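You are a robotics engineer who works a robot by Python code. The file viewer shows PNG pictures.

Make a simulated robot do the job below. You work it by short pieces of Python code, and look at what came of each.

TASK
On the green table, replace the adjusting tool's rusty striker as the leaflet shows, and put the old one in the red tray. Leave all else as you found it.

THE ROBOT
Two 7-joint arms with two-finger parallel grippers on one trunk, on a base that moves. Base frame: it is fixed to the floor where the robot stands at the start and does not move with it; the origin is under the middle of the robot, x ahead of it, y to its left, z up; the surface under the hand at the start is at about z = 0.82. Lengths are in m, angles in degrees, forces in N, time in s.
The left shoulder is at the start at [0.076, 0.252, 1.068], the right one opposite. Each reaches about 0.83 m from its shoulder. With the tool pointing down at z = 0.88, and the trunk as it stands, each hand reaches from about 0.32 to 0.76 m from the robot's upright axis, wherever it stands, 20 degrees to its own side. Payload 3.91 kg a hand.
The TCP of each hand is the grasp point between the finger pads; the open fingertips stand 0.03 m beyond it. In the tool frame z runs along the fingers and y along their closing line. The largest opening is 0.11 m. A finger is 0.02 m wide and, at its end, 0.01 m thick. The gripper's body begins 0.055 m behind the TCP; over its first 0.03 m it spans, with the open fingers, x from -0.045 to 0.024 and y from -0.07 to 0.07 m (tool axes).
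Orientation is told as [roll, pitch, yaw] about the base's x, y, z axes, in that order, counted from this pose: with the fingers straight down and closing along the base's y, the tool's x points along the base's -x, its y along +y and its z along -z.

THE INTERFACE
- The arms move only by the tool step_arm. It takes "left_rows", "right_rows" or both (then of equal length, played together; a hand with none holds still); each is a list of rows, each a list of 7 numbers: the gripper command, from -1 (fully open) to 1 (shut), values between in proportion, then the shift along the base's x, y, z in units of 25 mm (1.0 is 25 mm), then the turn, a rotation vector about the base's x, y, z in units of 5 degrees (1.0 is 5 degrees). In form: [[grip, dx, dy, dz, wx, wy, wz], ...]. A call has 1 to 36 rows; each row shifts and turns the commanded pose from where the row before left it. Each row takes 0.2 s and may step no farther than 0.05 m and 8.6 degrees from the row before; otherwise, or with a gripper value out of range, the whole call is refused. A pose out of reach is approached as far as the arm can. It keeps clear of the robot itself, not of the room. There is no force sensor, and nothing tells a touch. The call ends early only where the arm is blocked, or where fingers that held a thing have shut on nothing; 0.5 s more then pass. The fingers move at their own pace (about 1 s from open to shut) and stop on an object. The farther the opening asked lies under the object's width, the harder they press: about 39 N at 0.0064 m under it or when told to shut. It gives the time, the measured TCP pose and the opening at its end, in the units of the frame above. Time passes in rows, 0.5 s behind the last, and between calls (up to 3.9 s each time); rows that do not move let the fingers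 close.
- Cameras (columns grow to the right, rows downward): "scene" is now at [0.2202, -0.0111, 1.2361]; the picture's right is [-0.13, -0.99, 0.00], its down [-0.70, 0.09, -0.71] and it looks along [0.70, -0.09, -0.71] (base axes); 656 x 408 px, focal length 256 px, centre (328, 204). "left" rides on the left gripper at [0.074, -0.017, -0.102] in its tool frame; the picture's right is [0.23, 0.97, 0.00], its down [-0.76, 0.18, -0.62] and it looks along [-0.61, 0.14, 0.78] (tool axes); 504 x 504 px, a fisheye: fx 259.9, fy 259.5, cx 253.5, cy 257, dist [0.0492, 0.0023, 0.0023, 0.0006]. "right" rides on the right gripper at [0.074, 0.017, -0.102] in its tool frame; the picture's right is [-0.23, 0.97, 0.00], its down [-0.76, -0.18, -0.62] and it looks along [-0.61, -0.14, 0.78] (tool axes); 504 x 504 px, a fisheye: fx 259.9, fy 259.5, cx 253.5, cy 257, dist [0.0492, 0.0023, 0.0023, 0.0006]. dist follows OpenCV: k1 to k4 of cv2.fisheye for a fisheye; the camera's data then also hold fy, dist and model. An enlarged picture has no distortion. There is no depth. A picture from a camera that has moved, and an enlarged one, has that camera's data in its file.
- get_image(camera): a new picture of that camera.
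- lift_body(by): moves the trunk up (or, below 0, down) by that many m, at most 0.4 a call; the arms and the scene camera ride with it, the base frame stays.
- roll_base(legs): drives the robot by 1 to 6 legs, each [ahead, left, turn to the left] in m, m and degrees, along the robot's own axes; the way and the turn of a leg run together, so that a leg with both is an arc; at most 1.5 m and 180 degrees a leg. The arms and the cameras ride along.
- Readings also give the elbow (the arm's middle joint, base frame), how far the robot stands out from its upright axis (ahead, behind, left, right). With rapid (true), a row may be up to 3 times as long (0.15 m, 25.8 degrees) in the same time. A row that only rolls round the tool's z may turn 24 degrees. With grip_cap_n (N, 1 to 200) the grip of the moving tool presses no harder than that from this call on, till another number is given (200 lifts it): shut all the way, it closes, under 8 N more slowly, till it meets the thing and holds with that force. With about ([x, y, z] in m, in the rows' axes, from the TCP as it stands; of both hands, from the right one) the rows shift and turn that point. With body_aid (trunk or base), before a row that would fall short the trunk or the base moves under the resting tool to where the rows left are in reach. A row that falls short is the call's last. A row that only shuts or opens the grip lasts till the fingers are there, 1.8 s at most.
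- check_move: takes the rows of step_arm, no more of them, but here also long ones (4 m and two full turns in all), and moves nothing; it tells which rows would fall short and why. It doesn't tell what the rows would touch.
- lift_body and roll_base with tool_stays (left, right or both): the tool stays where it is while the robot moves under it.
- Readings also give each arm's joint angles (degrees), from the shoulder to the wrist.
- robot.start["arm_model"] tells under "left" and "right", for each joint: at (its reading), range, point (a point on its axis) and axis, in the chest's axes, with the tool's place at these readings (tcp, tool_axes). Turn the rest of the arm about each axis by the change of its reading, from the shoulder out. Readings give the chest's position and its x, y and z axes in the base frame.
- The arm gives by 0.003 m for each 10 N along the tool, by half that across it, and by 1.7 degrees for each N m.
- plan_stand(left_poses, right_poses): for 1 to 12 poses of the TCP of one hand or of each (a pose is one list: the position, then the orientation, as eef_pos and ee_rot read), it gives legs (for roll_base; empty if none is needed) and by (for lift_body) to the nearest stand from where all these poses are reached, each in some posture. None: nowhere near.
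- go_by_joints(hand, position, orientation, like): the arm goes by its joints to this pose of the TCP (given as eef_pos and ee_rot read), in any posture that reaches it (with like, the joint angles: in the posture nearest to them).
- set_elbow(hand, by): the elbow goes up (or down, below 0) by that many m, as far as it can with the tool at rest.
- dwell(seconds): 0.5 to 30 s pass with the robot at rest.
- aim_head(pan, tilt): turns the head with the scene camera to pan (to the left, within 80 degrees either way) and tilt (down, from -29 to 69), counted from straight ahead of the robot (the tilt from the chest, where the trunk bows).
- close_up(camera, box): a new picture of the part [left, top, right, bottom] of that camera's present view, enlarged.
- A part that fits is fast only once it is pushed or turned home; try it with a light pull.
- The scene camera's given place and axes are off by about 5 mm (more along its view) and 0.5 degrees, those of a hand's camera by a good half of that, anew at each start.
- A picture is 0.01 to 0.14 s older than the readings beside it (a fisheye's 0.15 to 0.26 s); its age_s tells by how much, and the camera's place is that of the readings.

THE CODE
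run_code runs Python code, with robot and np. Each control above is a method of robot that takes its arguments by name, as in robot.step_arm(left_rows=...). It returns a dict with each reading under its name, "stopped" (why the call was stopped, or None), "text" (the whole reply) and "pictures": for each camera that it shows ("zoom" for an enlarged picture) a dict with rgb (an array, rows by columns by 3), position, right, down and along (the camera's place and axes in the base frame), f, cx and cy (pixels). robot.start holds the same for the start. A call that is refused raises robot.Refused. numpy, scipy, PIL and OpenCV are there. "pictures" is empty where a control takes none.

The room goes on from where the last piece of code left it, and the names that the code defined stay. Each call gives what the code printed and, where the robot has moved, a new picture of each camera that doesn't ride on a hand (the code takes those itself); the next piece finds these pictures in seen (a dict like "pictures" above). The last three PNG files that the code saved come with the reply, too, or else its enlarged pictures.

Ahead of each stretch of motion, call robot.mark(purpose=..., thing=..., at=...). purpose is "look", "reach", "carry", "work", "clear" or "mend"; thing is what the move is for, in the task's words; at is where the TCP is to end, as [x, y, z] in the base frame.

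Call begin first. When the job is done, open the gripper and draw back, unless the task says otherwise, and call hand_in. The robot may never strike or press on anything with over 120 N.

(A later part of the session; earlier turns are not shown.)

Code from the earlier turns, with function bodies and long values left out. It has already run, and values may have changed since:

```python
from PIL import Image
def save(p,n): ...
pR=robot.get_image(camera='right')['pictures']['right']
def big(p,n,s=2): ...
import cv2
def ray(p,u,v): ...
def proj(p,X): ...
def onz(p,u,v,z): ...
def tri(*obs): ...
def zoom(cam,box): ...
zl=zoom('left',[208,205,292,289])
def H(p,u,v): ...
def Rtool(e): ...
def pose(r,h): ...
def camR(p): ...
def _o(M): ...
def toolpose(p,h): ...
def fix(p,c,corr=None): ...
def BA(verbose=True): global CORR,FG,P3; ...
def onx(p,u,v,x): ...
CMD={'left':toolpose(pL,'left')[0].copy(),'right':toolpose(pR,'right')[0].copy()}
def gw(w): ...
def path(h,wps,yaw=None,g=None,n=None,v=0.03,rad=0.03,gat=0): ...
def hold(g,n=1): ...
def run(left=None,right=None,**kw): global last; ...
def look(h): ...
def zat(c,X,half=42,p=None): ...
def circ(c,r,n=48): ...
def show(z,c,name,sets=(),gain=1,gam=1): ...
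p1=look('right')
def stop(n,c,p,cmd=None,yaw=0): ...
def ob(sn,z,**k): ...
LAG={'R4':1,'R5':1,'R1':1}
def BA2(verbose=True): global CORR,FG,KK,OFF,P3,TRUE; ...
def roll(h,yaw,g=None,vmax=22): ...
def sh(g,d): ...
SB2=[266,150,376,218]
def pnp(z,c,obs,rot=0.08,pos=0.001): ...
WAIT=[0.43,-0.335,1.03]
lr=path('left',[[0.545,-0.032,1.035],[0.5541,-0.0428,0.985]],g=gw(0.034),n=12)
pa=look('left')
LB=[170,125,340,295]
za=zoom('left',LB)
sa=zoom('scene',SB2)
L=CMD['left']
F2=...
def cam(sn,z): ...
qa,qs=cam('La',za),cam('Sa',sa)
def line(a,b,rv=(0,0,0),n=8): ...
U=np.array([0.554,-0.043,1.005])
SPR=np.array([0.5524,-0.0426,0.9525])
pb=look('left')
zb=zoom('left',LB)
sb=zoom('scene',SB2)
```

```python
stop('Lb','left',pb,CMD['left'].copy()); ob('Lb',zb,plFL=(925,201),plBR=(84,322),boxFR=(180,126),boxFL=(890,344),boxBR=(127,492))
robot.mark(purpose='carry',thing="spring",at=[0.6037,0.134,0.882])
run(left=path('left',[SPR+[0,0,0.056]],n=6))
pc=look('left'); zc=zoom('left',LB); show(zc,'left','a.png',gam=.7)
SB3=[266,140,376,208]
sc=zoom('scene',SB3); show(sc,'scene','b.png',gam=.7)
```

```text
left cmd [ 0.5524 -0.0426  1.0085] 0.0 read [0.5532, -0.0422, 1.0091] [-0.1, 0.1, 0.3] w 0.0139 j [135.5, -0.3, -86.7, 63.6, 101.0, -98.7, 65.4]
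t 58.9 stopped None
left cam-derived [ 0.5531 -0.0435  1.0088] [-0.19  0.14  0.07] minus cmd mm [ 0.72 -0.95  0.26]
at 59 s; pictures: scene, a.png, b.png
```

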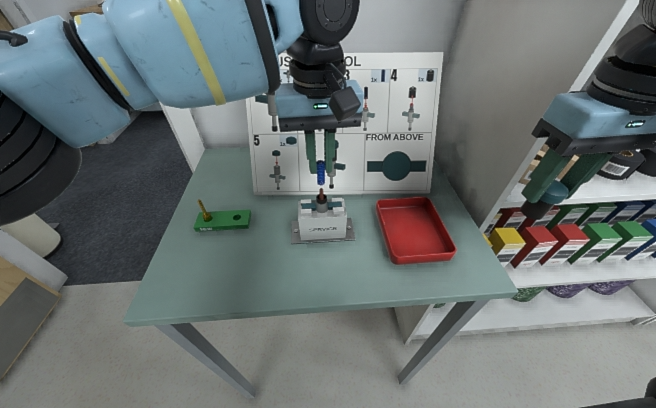

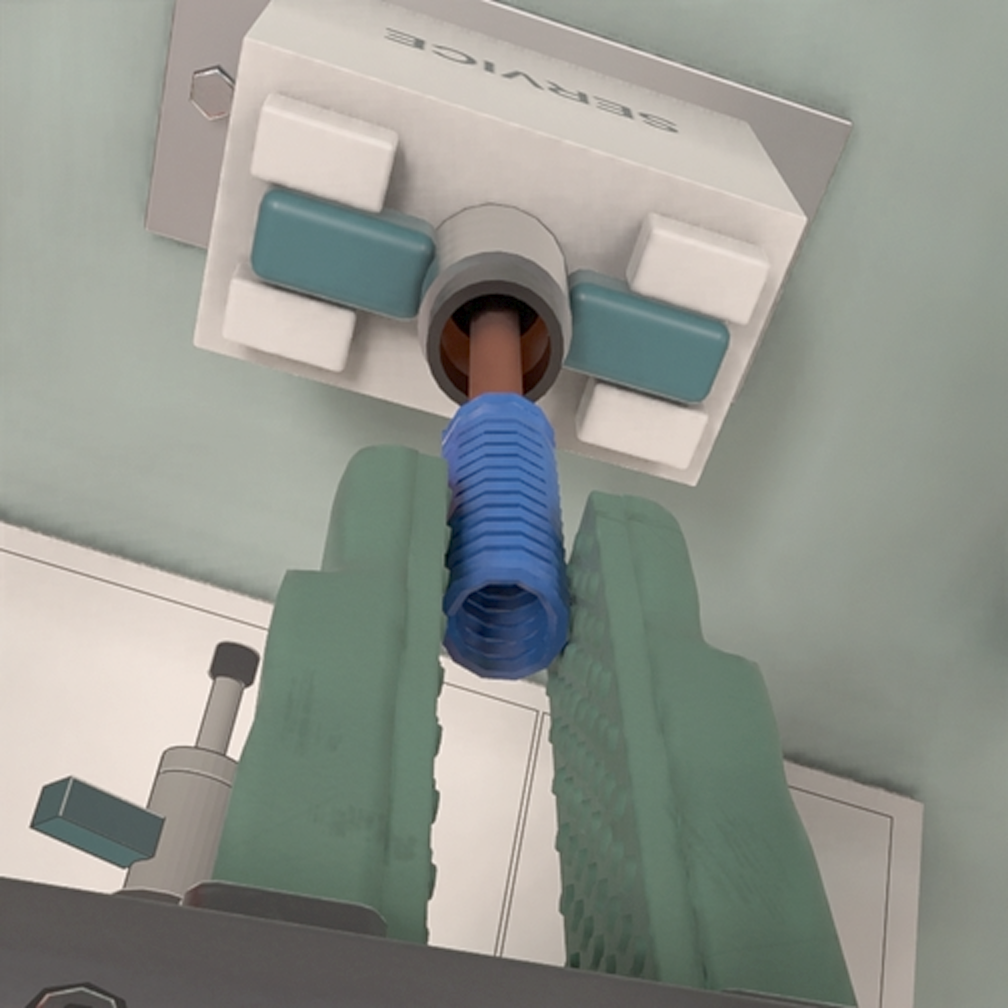

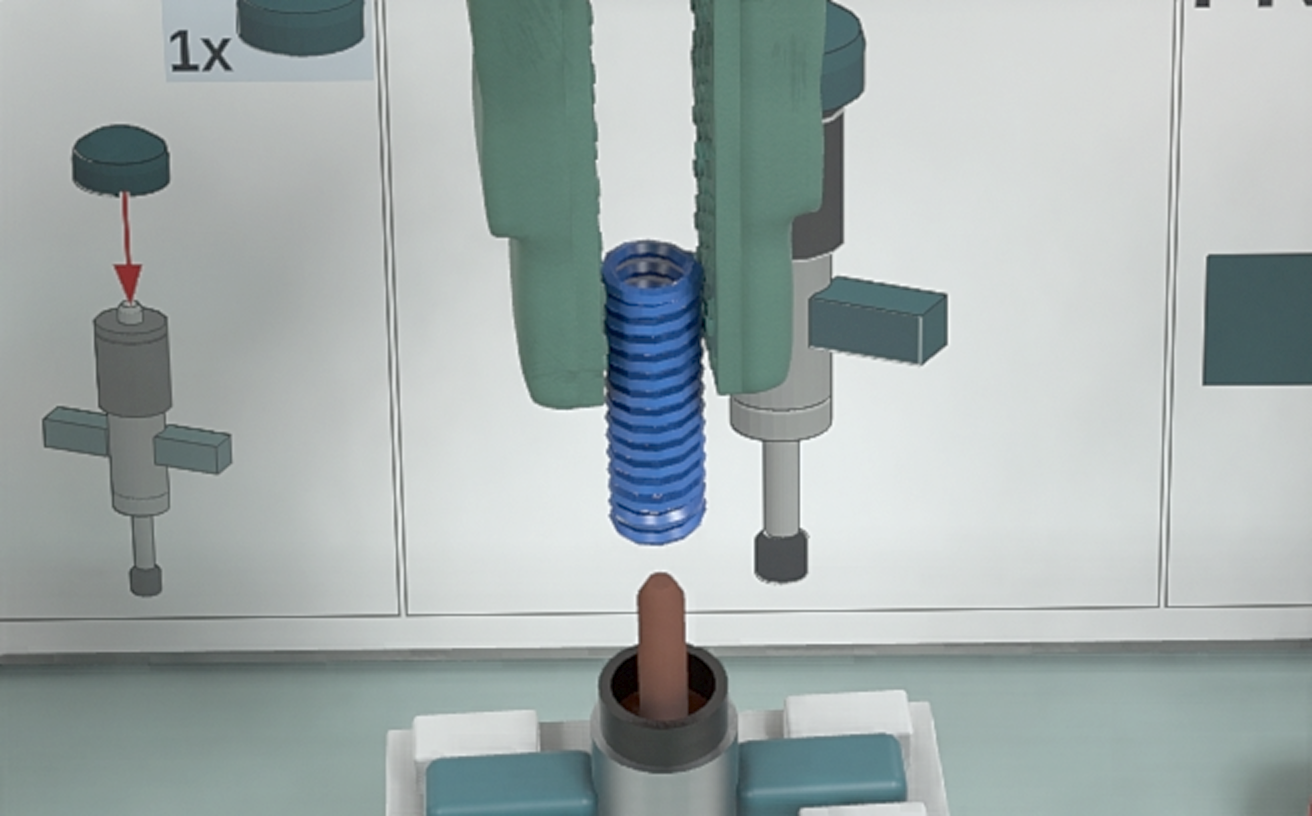

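```python
stop('Lc','left',pc,None); LAG['Lc']=1; stop('Sc','scene',sc)
ob('Lc',zc,plFL=(851,123),plBR=(145,229),boxFR=(245,38),boxFL=(807,216),boxBR=(193,344),boxBL=(696,485))
ob('Sc',sc,boxBL=(387,731),boxBR=(931,702))
BA2(False)
qa,qs=cam('Lc',zc),cam('Sc',sc)
bot=tri(H(qa,500,393),H(qs,657,545)); top=tri(H(qa,507,625),H(qs,652,265)); print('bottom front',bot,'top',top,TRUE['Lc'][0])
print('collar',tri(H(qa,495,344),H(qs,663,686)))
q0=cam('L0',zl); e=onz(q0,318/2,550/2,P3['hole'][2]); print('hole far edge',e,'bottom',onx(q0,318/2,512/2,e[0]))
HOLE=np.array([0.6037,0.1342])
robot.mark(purpose='carry',thing="spring",at=[*HOLE,0.882])
run(left=path('left',[[0.567,0.01,1.0085],[0.6037,0.1342,0.955],[*HOLE,0.902]],rad=.05)+hold(1))
pd=look('left'); zd=zoom('left',[175,115,375,315]); show(zd,'left','a.png',[np.array([P3[k] for k in P3]),circ(P3['hole'],.0087)],gam=.7)
NB=[172,175,282,243]
sd=zoom('scene',NB); show(sd,'scene','b.png',gam=.7)
```

```text
out plBR R5 [-0.5 -2.9]
  out boxBR R6 [ 1.1 -2.4]
  out blkBR R6 [0.2 2.1]
rms 0.67 max 2.93 FG [-0.09  0.84  0.12 -0.15] OFF {'left': array([ 0.78, -0.32,  0.71]), 'right': array([-0.77, -0.15, -0.99])}
scene [-0.1  3.8 -4. ] [ 0.35 -0.1   0.01]
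left [-1.1  3.2 -0.6] [0.08 0.14 0.27]
right [-0.1  1.8 -0. ] [-0.04  0.17 -0.  ]
L0 [0.4148 0.1229 1.0864] [ 0.42 -0.3   0.43] [-0.08  0.12  0.1 ]
R0 [ 0.3919 -0.1833  1.054 ] [-0.67  0.13 -0.84] [-0.05  0.05  0.05]
R1 [ 0.5546 -0.0446  1.0042] [-1.67 -0.43 -0.76] [-0.04  0.12  0.06]
R2 [ 0.5557 -0.0435  0.9723] [-0.9  -0.26 -1.15] [-0.03  0.11  0.02]
R4 [ 0.5559 -0.0433  0.9722] [-0.69 -0.08 -1.26] [-0.04  0.16  8.24]
R5 [ 0.5558 -0.0433  0.9739] [-0.84 -0.11 -1.13] [ 0.11 -0.07 53.83]
R6 [ 0.5535 -0.0433  0.9731] [-1.33 -0.24 -0.6 ] [-8.000e-02 -1.100e-01  9.003e+01]
R7 [ 0.5543 -0.0433  0.9743] [-0.51 -0.24 -0.98] [ 2.1000e-01 -9.0000e-02 -1.2223e+02]
R8 [ 0.5544 -0.0433  0.976 ] [-0.42 -0.24 -0.98] [ 0.21 -0.05 -2.18]
La [ 0.5547 -0.0431  0.9857] [ 0.63 -0.33  0.68] [-0.17  0.08  0.09]
Lb [ 0.5537 -0.0429  0.9535] [ 1.28 -0.33  1.02] [-0.2   0.02  0.17]
box centre [ 0.5541 -0.0432  0.8873] plate [ 0.5544 -0.0433  0.8229]
bottom front (array([ 0.5472, -0.043 ,  0.9503]), [0.0011, 0.0011]) top (array([ 0.5517, -0.0426,  0.9962]), [0.0001, 0.0001]) [ 0.55332794 -0.04267608  1.00927646]
collar (array([ 0.5529, -0.043 ,  0.9176]), [0.0002, 0.0002])
hole far edge [0.61287561 0.13550786 0.83329193] bottom [0.61287561 0.13499952 0.82406254]
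left cmd [0.6037 0.1342 0.902 ] 0.0 read [0.6042, 0.1341, 0.9031] [-0.1, 0.1, 0.3] w 0.0139 j [126.0, 23.8, -92.2, 75.9, 93.9, -90.3, 52.2]
t 61.3 stopped None
left cam-derived [0.6037 0.1342 0.9025] [-0.17  0.16  0.02] minus cmd mm [0.01 0.03 0.54]
at 61 s; pictures: scene, a.png, b.png
```

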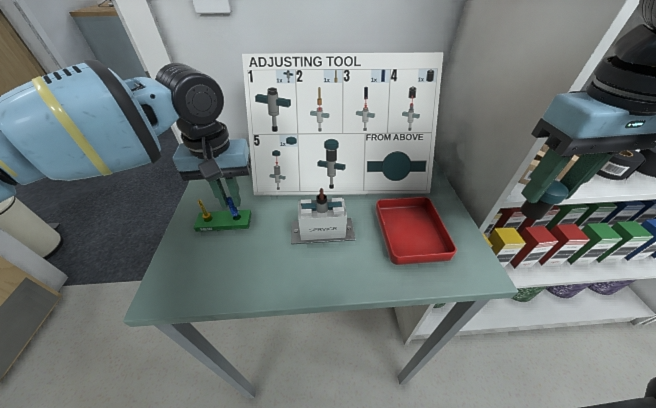

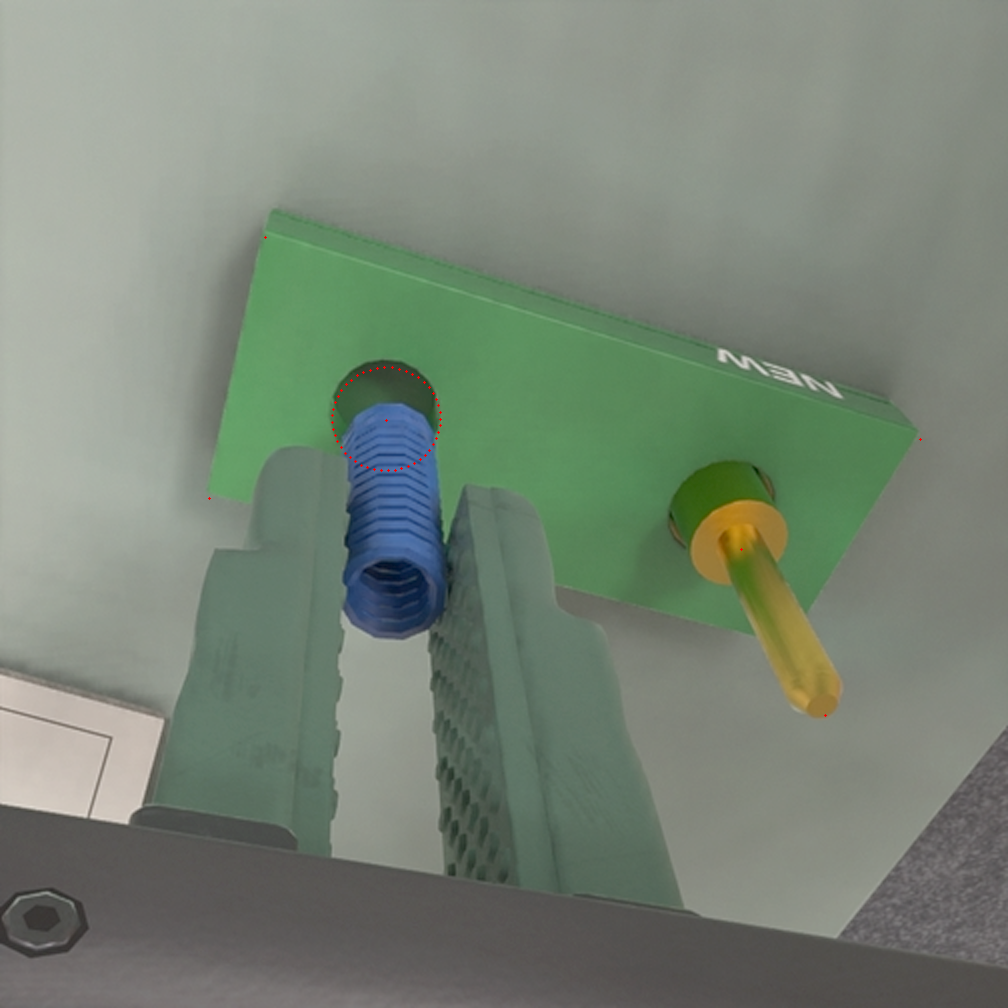

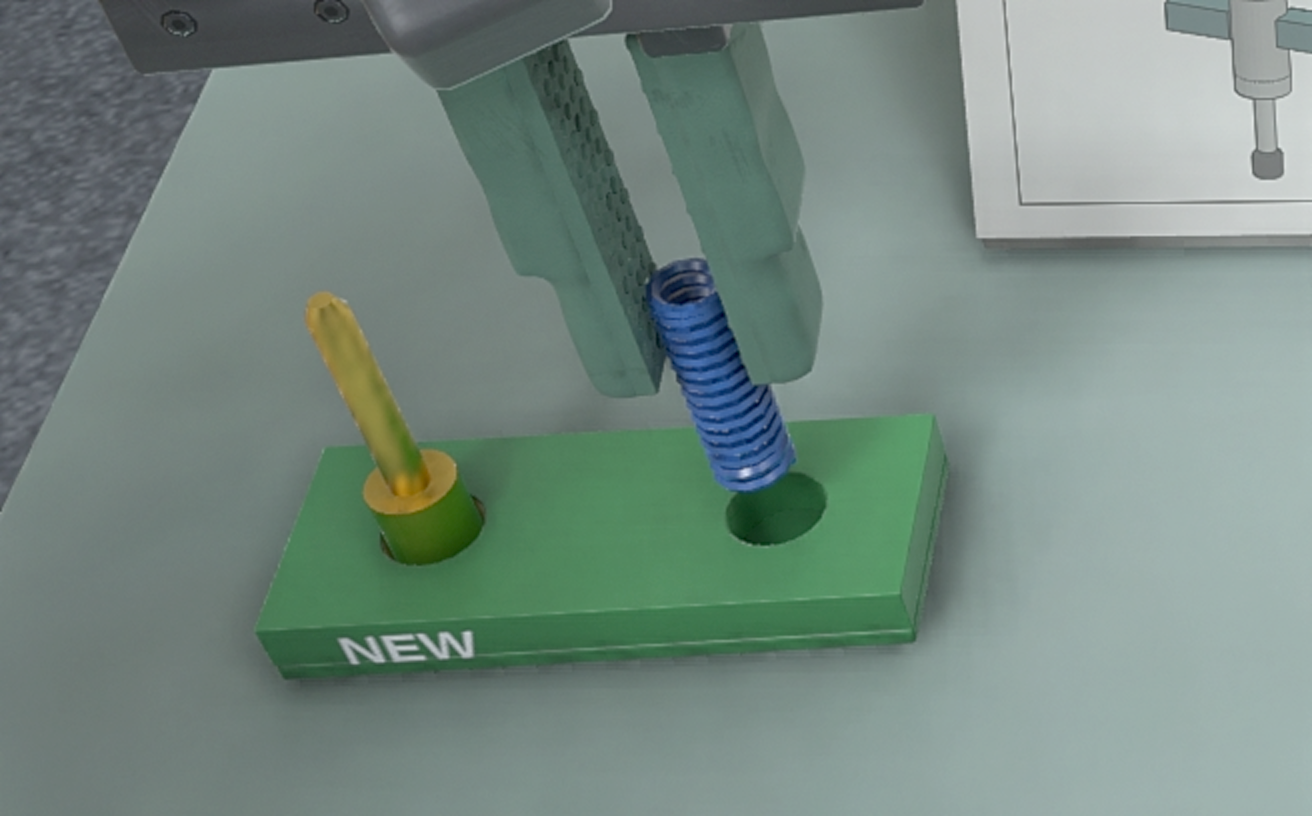

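```python
stop('Ld','left',pd,CMD['left'].copy()); stop('Sd','scene',sd)
ob('Ld',zd,blkFR=(265,232),blkFL=(917,430),blkBR=(211,492),shoulder=(739,543),tip=(822,705))
ob('Sd',sd,blkFR=(901,594),blkFL=(255,630),blkBR=(934,414),shoulder=(410,482),hole=(777,508),tip=(322,300))
BA2()
qa,qs=cam('Ld',zd),cam('Sd',sd)
def showq(q,name,sets=(),gam=.7,crop=None,s=2):
    im=cv2.resize(q['rgb'],None,fx=s,fy=s,interpolation=cv2.INTER_CUBIC); im=np.clip(255*(im/255.)**gam,0,255).astype(np.uint8)
    for X in sets:
        for u in proj(q,X)*s: cv2.circle(im,(int(round(u[0])),int(round(u[1]))),1,(255,0,0),-1)
    if crop is not None: l,t,r,b=[int(c*s/2) for c in crop]; im=im[t:b,l:r]
    Image.fromarray(im).save(name)
t=TRUE['Ld'][0]
top=t+[-0.0016,0.0001,-0.0131]; bot=t+[-0.0003,0,-0.0581]
S_=[circ(top,.007,24),circ(bot,.007,24),circ(P3['hole'],.0087)]
showq(qa,'a.png',S_,crop=(280,330,520,660),s=6); showq(qs,'b.png',S_,crop=(600,230,880,560),s=6); print(bot,P3['hole'])
```

```text
out plBR R5 [-0.3 -3. ]
  out boxBR R6 [ 1.1 -2.4]
rms 0.67 max 3.0 FG [-0.09  0.86  0.13 -0.17] OFF {'left': array([ 0.65, -0.18,  0.81]), 'right': array([-0.84, -0.21, -1.11])}
scene [-0.5  3.5 -4.1] [ 0.28 -0.05 -0.02]
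left [-1.   3.4 -0.6] [0.13 0.12 0.27]
right [0.1 1.9 0. ] [ 0.    0.12 -0.02]
blkBR [0.6245 0.1081 0.8326]
blkFL [0.5878 0.2199 0.8319]
blkFR [0.5813 0.1104 0.832 ]
boxBL [5.804e-01 1.000e-04 8.869e-01]
boxBR [ 0.5752 -0.0895  0.8872]
boxFL [0.5327 0.0028 0.8868]
boxFR [ 0.5277 -0.0867  0.8874]
hole [0.6043 0.1339 0.8326]
plBL [0.5879 0.0193 0.8219]
plBR [ 0.5799 -0.1096  0.8229]
plFL [0.5285 0.0226 0.8225]
plFR [ 0.5211 -0.1062  0.8231]
shoulder [0.6078 0.194  0.8444]
tip [0.6076 0.1937 0.8887]
L0 [0.4148 0.1231 1.0864] [ 0.36 -0.16  0.4 ] [-0.08  0.14  0.12]
R0 [ 0.3919 -0.1833  1.0539] [-0.69  0.14 -0.88] [-0.06  0.05  0.06]
R1 [ 0.5546 -0.0446  1.004 ] [-1.69 -0.44 -0.95] [-0.06  0.12  0.05]
R2 [ 0.5556 -0.0435  0.9722] [-0.98 -0.31 -1.28] [-0.04  0.11  0.02]
R4 [ 0.5558 -0.0433  0.9721] [-0.77 -0.14 -1.4 ] [-0.05  0.16  8.25]
R5 [ 0.5557 -0.0434  0.9738] [-0.94 -0.18 -1.24] [ 0.12 -0.06 53.84]
R6 [ 0.5534 -0.0434  0.9729] [-1.41 -0.3  -0.76] [-7.000e-02 -9.000e-02  9.003e+01]
R7 [ 0.5542 -0.0434  0.9742] [-0.56 -0.33 -1.08] [ 2.2000e-01 -1.1000e-01 -1.2222e+02]
R8 [ 0.5543 -0.0434  0.9759] [-0.5 -0.3 -1.1] [ 0.21 -0.05 -2.18]
La [ 0.5546 -0.0431  0.9856] [ 0.52 -0.34  0.65] [-0.2   0.07  0.09]
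Lb [ 0.5536 -0.043   0.9535] [ 1.16 -0.38  0.96] [-0.22  0.02  0.17]
Ld [0.6043 0.1343 0.9032] [0.57 0.15 1.22] [-0.11  0.15 -0.01]
box centre [ 0.554  -0.0433  0.8871] plate [ 0.5543 -0.0435  0.8226]
[0.60396515 0.1343465  0.84511925] [0.60429239 0.13394869 0.83258947]
at 61 s; pictures: a.png, b.png
```

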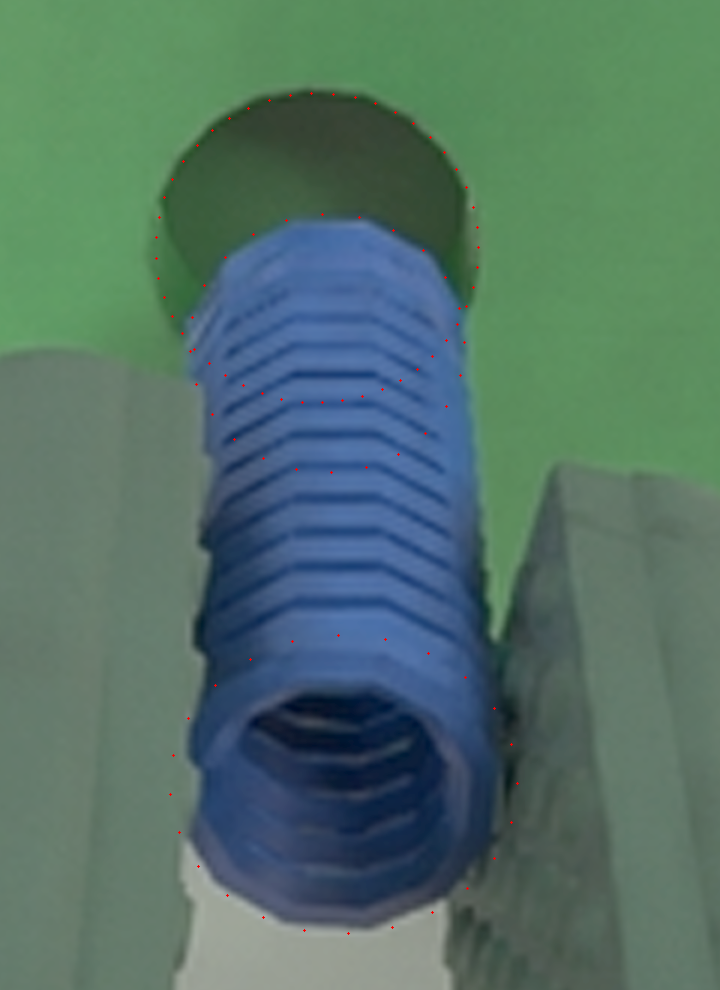

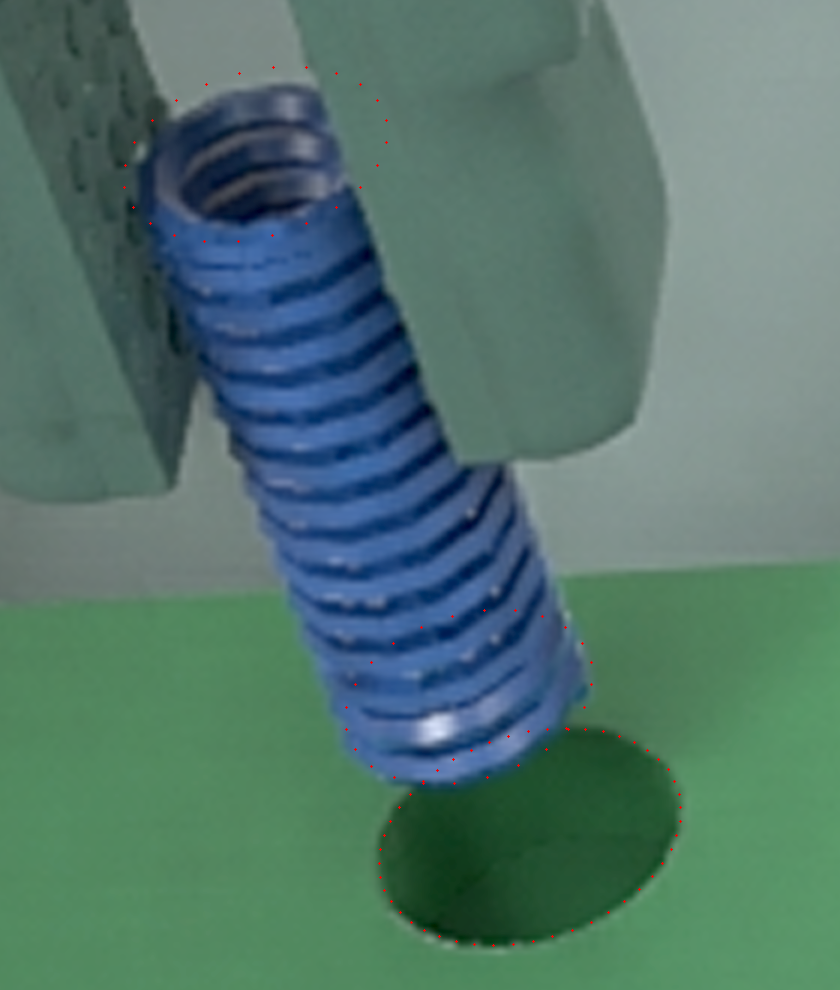

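```python
PARK=np.array([0.6037,0.1339,0.8812])
robot.mark(purpose='carry',thing="spring",at=list(PARK))
run(left=path('left',[PARK],n=4)+hold(1))
robot.mark(purpose='clear',thing="spring",at=list(PARK))
run(left=hold(gw(0.026)))
pe=look('left'); ze=zoom('left',[175,115,375,315]); show(ze,'left','a.png',gam=.7)
se=zoom('scene',NB); show(se,'scene','b.png',gam=.7)
```

```text
left cmd [0.6037 0.1339 0.8812] 0.0 read [0.6046, 0.1343, 0.8826] [-0.2, 0.0, 0.2] w 0.0139 j [124.5, 23.7, -94.1, 76.0, 93.3, -87.5, 52.3]
t 62.5 stopped None
left cmd [0.6037 0.1339 0.8812] 0.0 read [0.6047, 0.1343, 0.8825] [-0.2, 0.0, 0.2] w 0.0261 j [124.5, 23.7, -94.1, 76.0, 93.3, -87.6, 52.3]
t 63.2 stopped None
left cam-derived [0.6035 0.1332 0.8813] [-0.26  0.13  0.17] minus cmd mm [-0.19 -0.74  0.15]
at 63 s; pictures: scene, a.png, b.png
```

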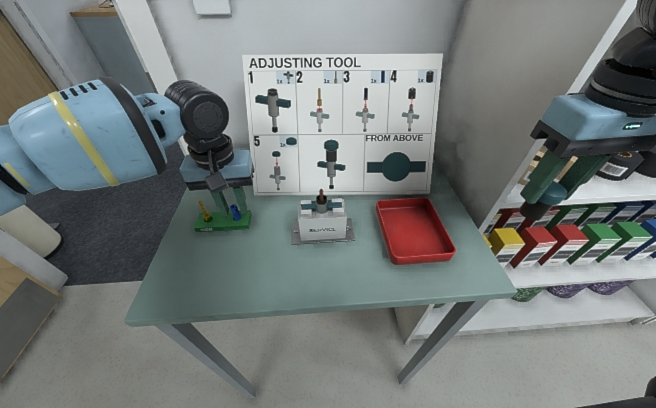

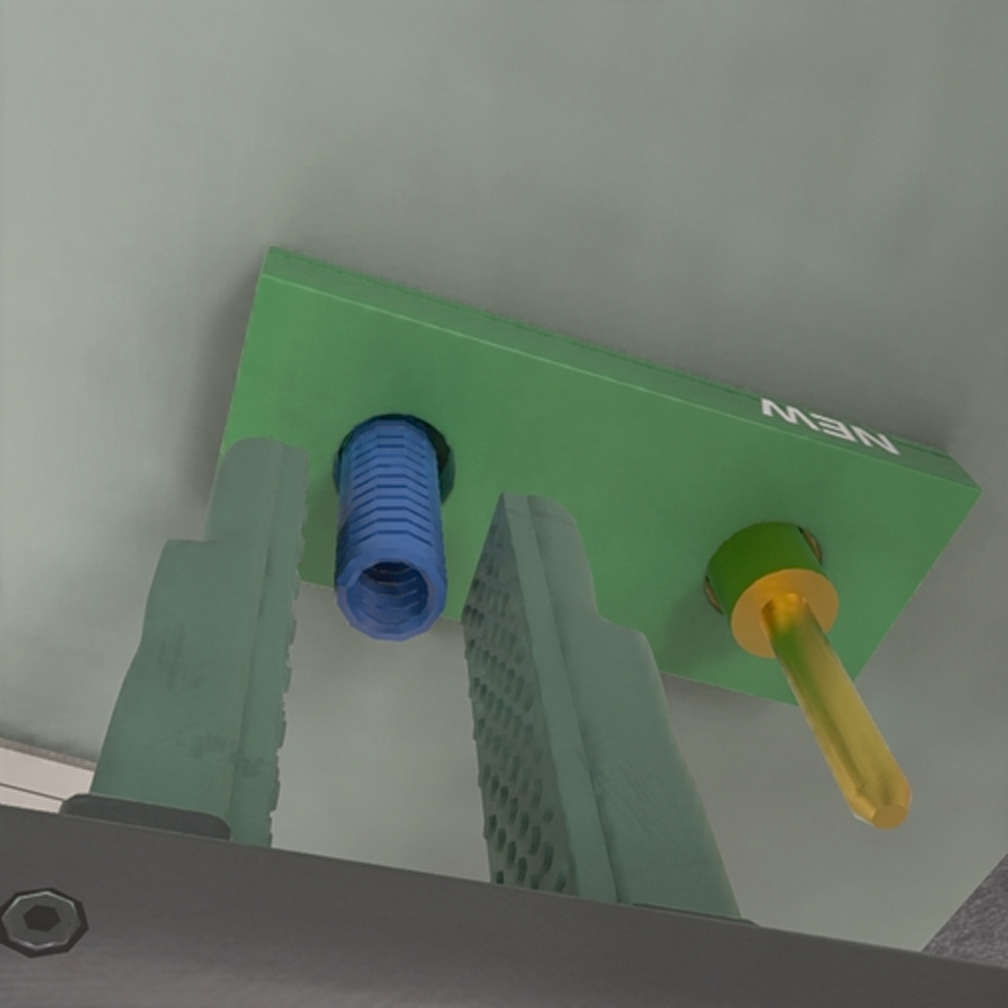

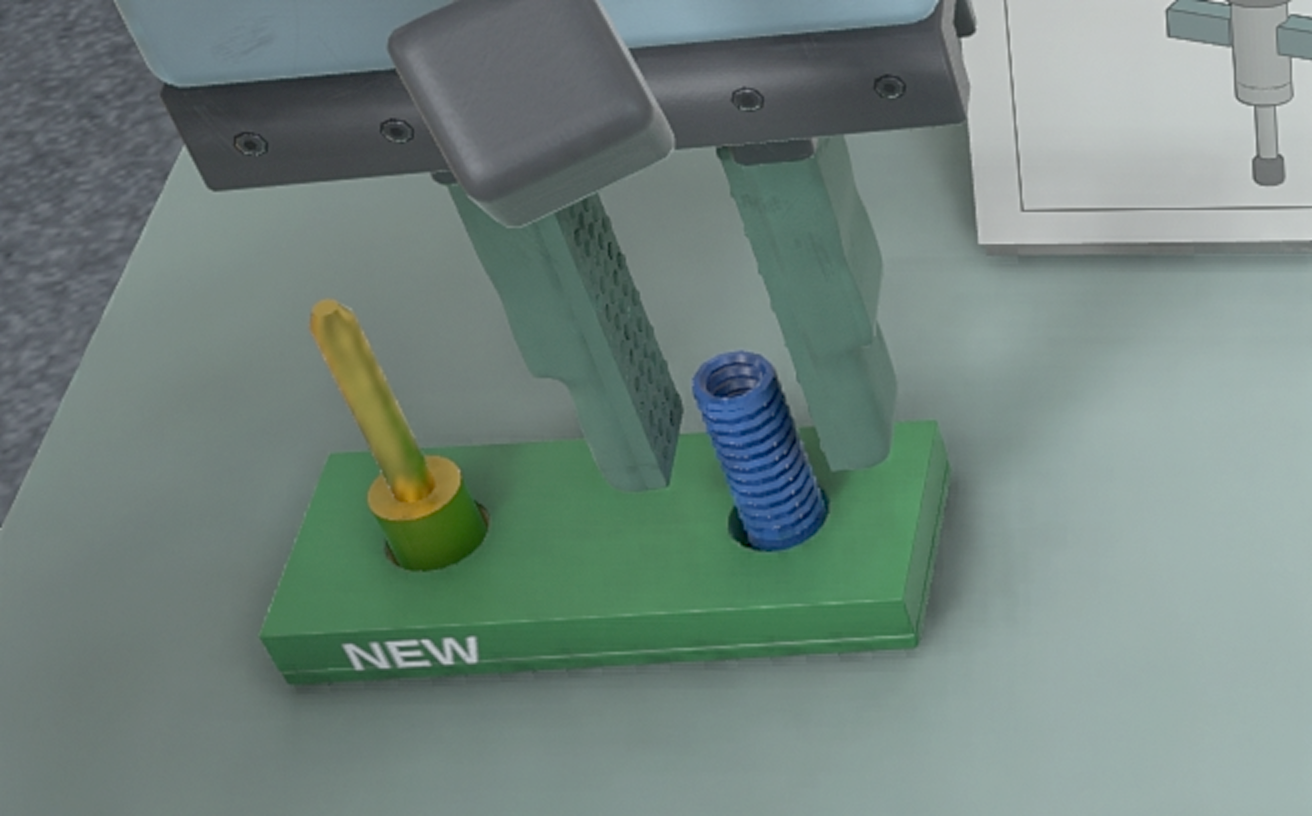

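```python
stop('Le','left',pe,CMD['left'].copy()); ob('Le',ze,blkFR=(261,274),blkFL=(981,490),shoulder=(785,613),tip=(889,817))
OLD=np.array([0.5522,-0.0427,0.9505])
robot.mark(purpose='reach',thing="rusty striker",at=list(OLD))
run(left=path('left',[PARK+[0,0,0.07],[0.565,0.0,1.0],[*OLD[:2],1.0],OLD],rad=.04,v=.026))
pf=look('left'); zf=zoom('left',LB); show(zf,'left','a.png',gam=.7)
sf=zoom('scene',SB2); show(sf,'scene','b.png',gam=.7)
TB=[360,190,480,270]; stt=zoom('scene',TB); show(stt,'scene','c.png',gam=.7); print(last['right_eef_pos'],stt['position'])
```

```text
left cmd [ 0.5522 -0.0427  0.9505] 0.0 read [0.5528, -0.0429, 0.9514] [-0.1, 0.0, 0.2] w 0.0261 j [130.6, 1.0, -89.8, 67.8, 98.0, -93.4, 67.2]
t 66.4 stopped None
left cam-derived [ 0.5521 -0.0438  0.9503] [-0.18  0.08  0.1 ] minus cmd mm [-0.07 -1.09 -0.15]
[0.4272, -0.3356, 1.0297] [ 0.2202 -0.011   1.2361]
at 66 s; pictures: scene, a.png, b.png, c.png
```

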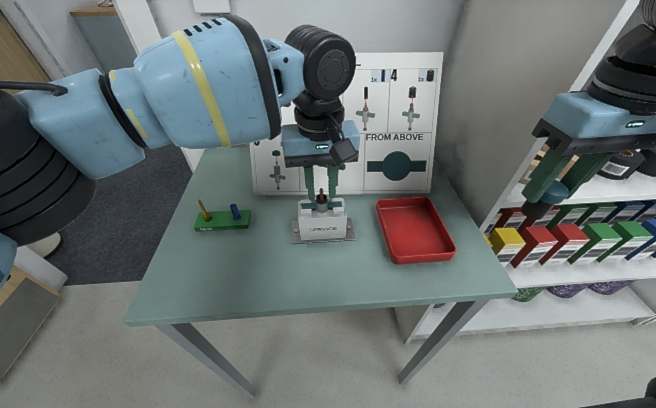

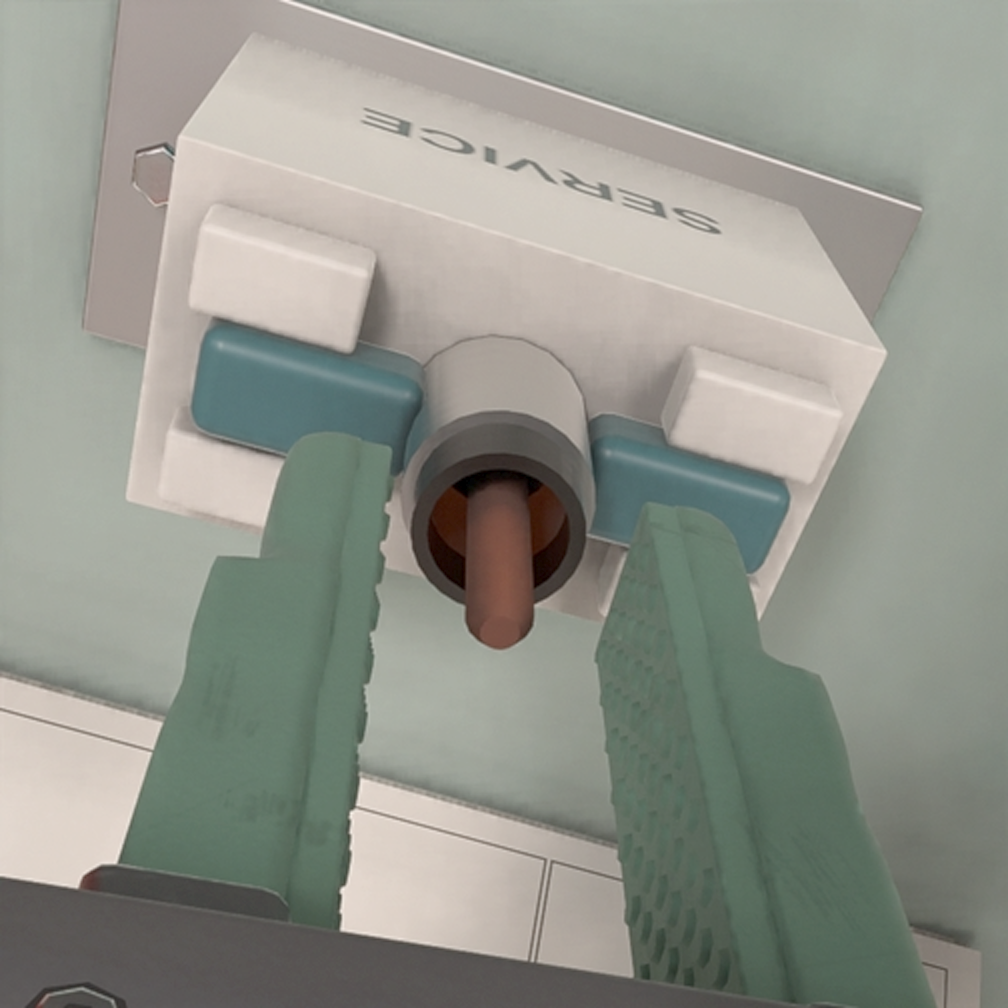

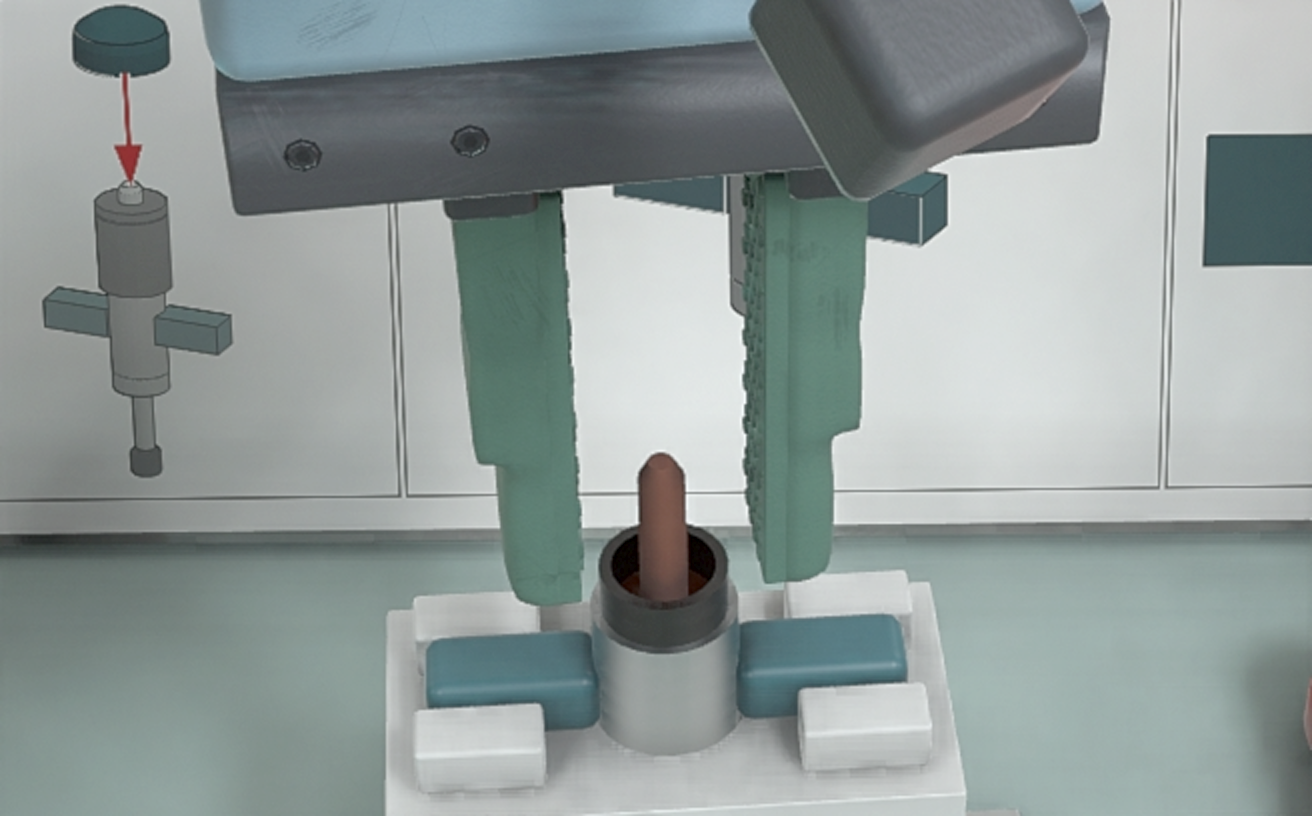

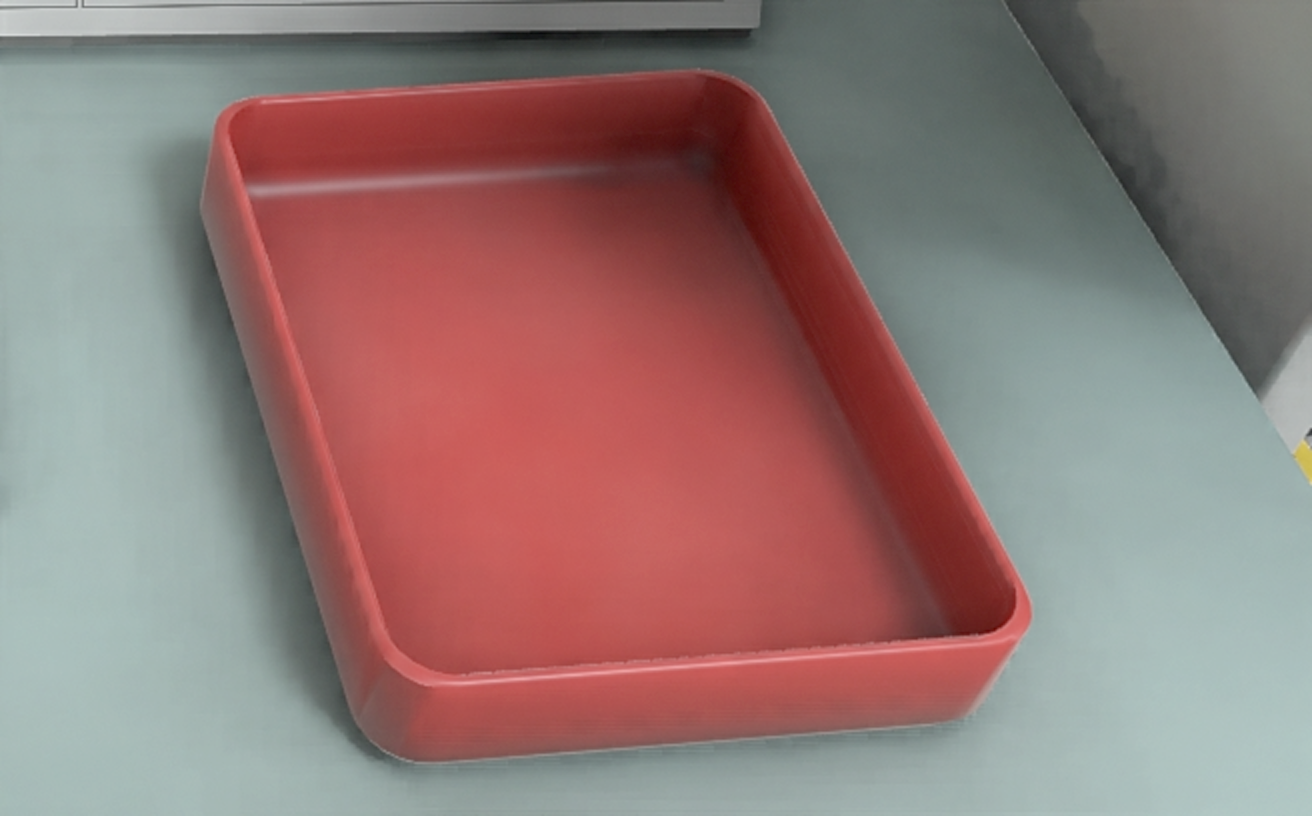

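```python
run(left=hold(1),grip_cap_n=20)
pg=look('left'); zg=zoom('left',LB); sg=zoom('scene',SB2)
robot.mark(purpose='carry',thing="rusty striker",at=[0.50,-0.20,0.89])
run(left=path('left',[OLD+[0,0,0.056]],n=6)+hold(1))
ph=look('left'); zh=zoom('left',LB); show(zh,'left','a.png',gam=.7)
sh_=zoom('scene',SB3); show(sh_,'scene','b.png',gam=.7)
q=fix(stt,'scene'); b=onz(q,690/2,742/2,0.8205); print('front bottom',b,'rim',onx(q,720/2,663/2,b[0]-0.002))
for u,v in [(212,100),(752,66),(1050,640),(385,690)]: print(onz(q,u/2,v/2,0.85).round(3))
print(tri((q,225/2,108/2),(fix(pR,'right'),581/2,538/2),(fix(p1,'right'),316/2,432/2)),tri((q,1022/2,625/2),(fix(pR,'right'),393/2,405/2),(fix(p1,'right'),78/2,268/2)))
```

```text
left cmd [ 0.5522 -0.0427  0.9505] 0.0 read [0.5526, -0.0429, 0.9513] [-0.1, 0.0, 0.2] w 0.0059 j [130.5, 1.1, -89.8, 67.8, 97.9, -93.5, 67.2]
t 68.0 stopped None
left cam-derived [ 0.5523 -0.0433  0.9502] [-0.17  0.08  0.09] minus cmd mm [ 0.13 -0.58 -0.25]
left cmd [ 0.5522 -0.0427  1.0065] 0.0 read [0.5521, -0.0435, 1.0071] [-0.1, 0.0, 0.2] w 0.0059 j [135.4, -0.1, -87.3, 64.2, 101.2, -98.1, 65.6]
t 69.5 stopped None
left cam-derived [ 0.5526 -0.0424  1.0068] [-0.17  0.01  0.07] minus cmd mm [0.37 0.28 0.34]
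front bottom [ 0.4523527  -0.22142219  0.8205    ] rim [ 0.4503527  -0.21813987  0.84955645]
[ 0.6   -0.167  0.85 ]
[ 0.595 -0.286  0.85 ]
[ 0.447 -0.278  0.85 ]
[ 0.452 -0.158  0.85 ]
(array([ 0.5993, -0.1703,  0.8476]), [0.0005, 0.0003, 0.0002]) (array([ 0.4536, -0.2765,  0.8451]), [0.0009, 0.0005, 0.0009])
at 70 s; pictures: scene, a.png, b.png
```

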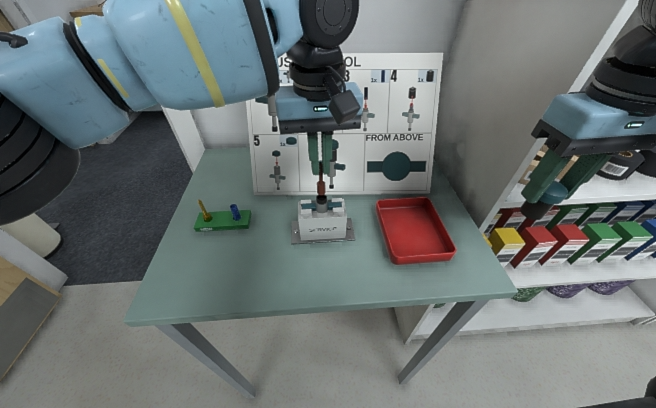

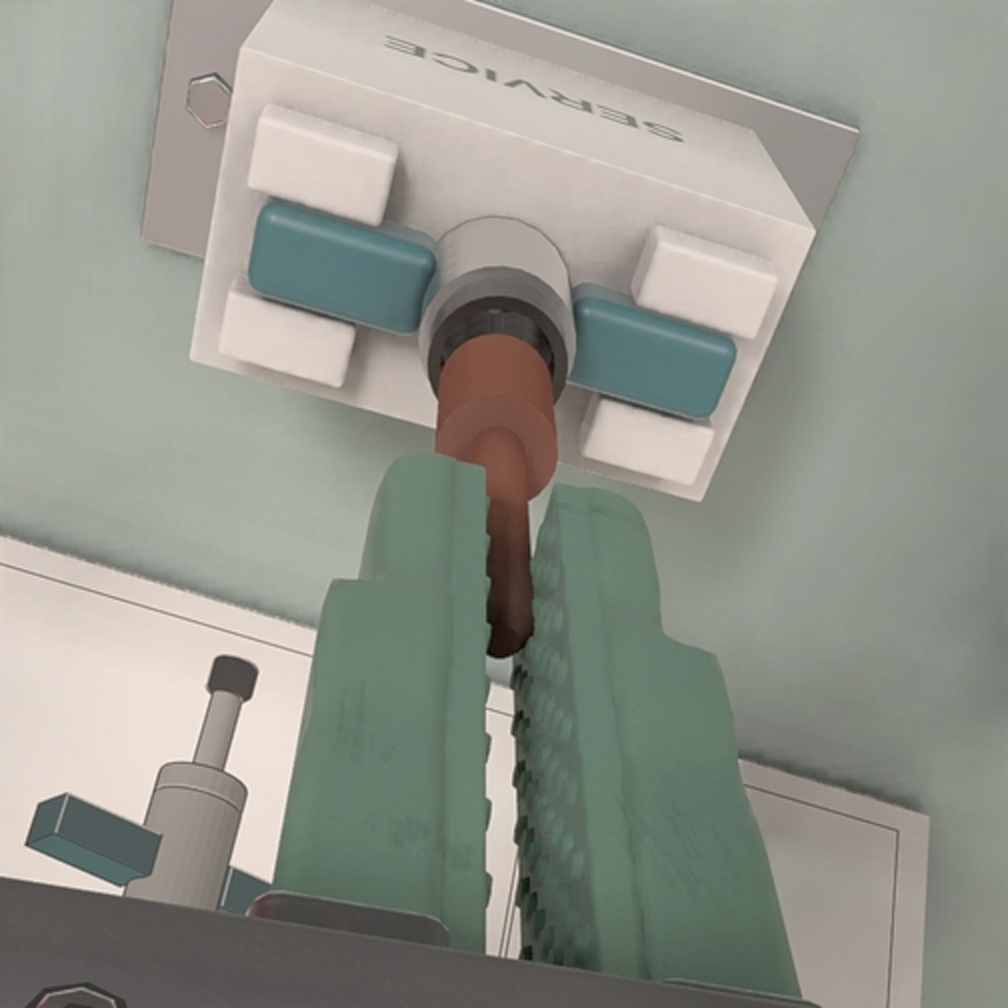

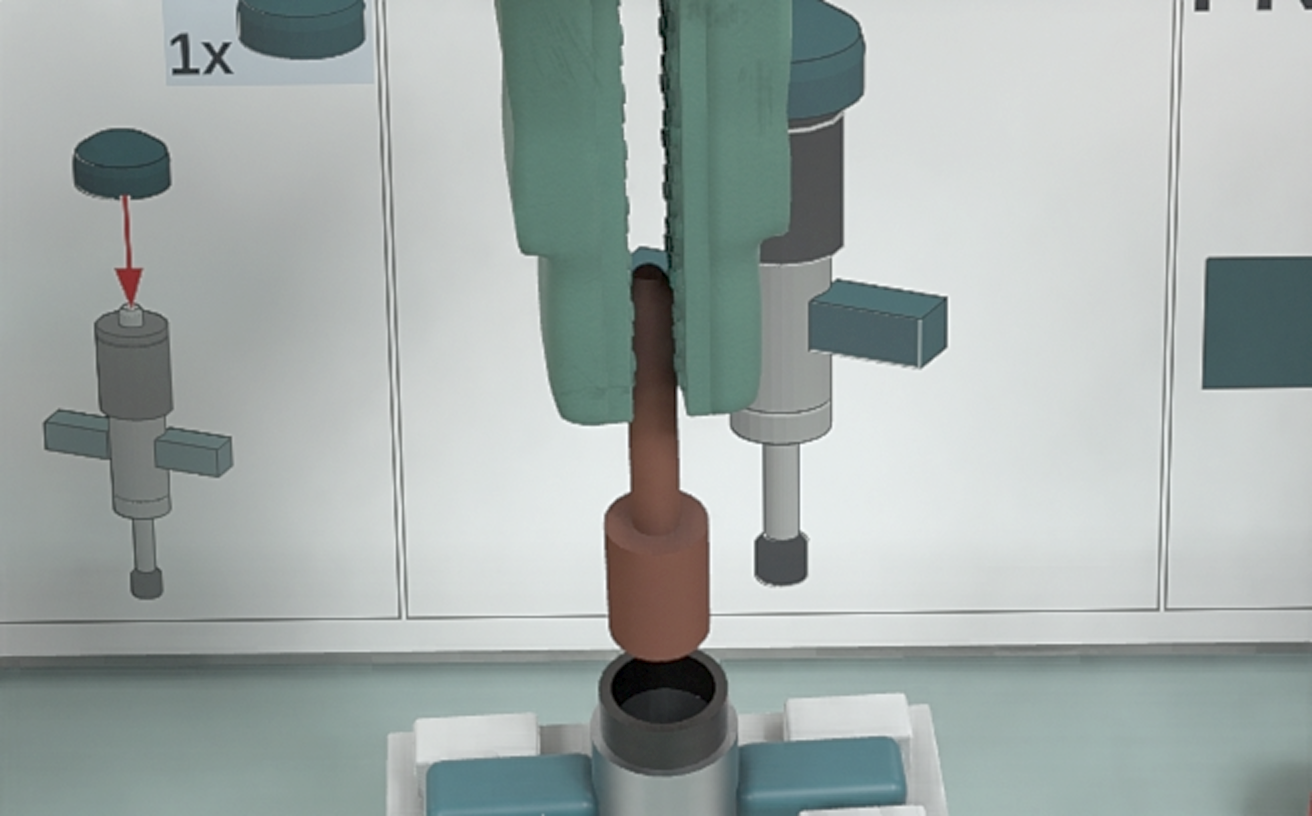

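```python
stop('Lh','left',ph,CMD['left'].copy()); stop('Sh','scene',sh_)
ob('Lh',zh,plFL=(859,131),plBR=(141,239),boxFR=(241,48),boxFL=(816,230),boxBR=(189,359),boxBL=(702,502)); ob('Sh',sh_,boxBL=(388,734),boxBR=(930,705))
def tilt(rows,deg,i0,i1):
    n=i1-i0; w=np.minimum(np.minimum(np.arange(n)+1,n-np.arange(n))/2,1); w=w/w.sum()
    for r,k in zip(rows[i0:i1],w): r[4]=float(deg*k/5)
    return rows
TR=np.array([0.505,-0.200,0.8915])
rows=tilt(path('left',[[0.525,-0.13,1.0],[0.505,-0.195,0.94],TR],rad=.05,n=11),-35,0,7)
c=robot.check_move(left_rows=rows)['text']; print(c)
if c.startswith('every'):
    robot.mark(purpose='carry',thing="rusty striker",at=list(TR))
    run(left=rows+hold(1))
    pi=look('left'); zi=zoom('left',[130,85,380,335]); show(zi,'left','a.png',gam=.7)
    si=zoom('scene',[300,160,480,272]); show(si,'scene','b.png',gam=.7)
```

```text
every row is in reach
left cmd [ 0.505  -0.2     0.8915] 0.0 read [0.5052, -0.199, 0.8925] [-34.8, 0.1, 0.3] w 0.0059 j [116.2, -3.7, -85.8, 73.4, 92.0, -58.9, 74.7]
t 72.1 stopped None
left cam-derived [ 0.5062 -0.1988  0.8917] [-3.479e+01  1.000e-02  1.300e-01] minus cmd mm [1.18 1.15 0.19]
at 72 s; pictures: scene, a.png, b.png
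```

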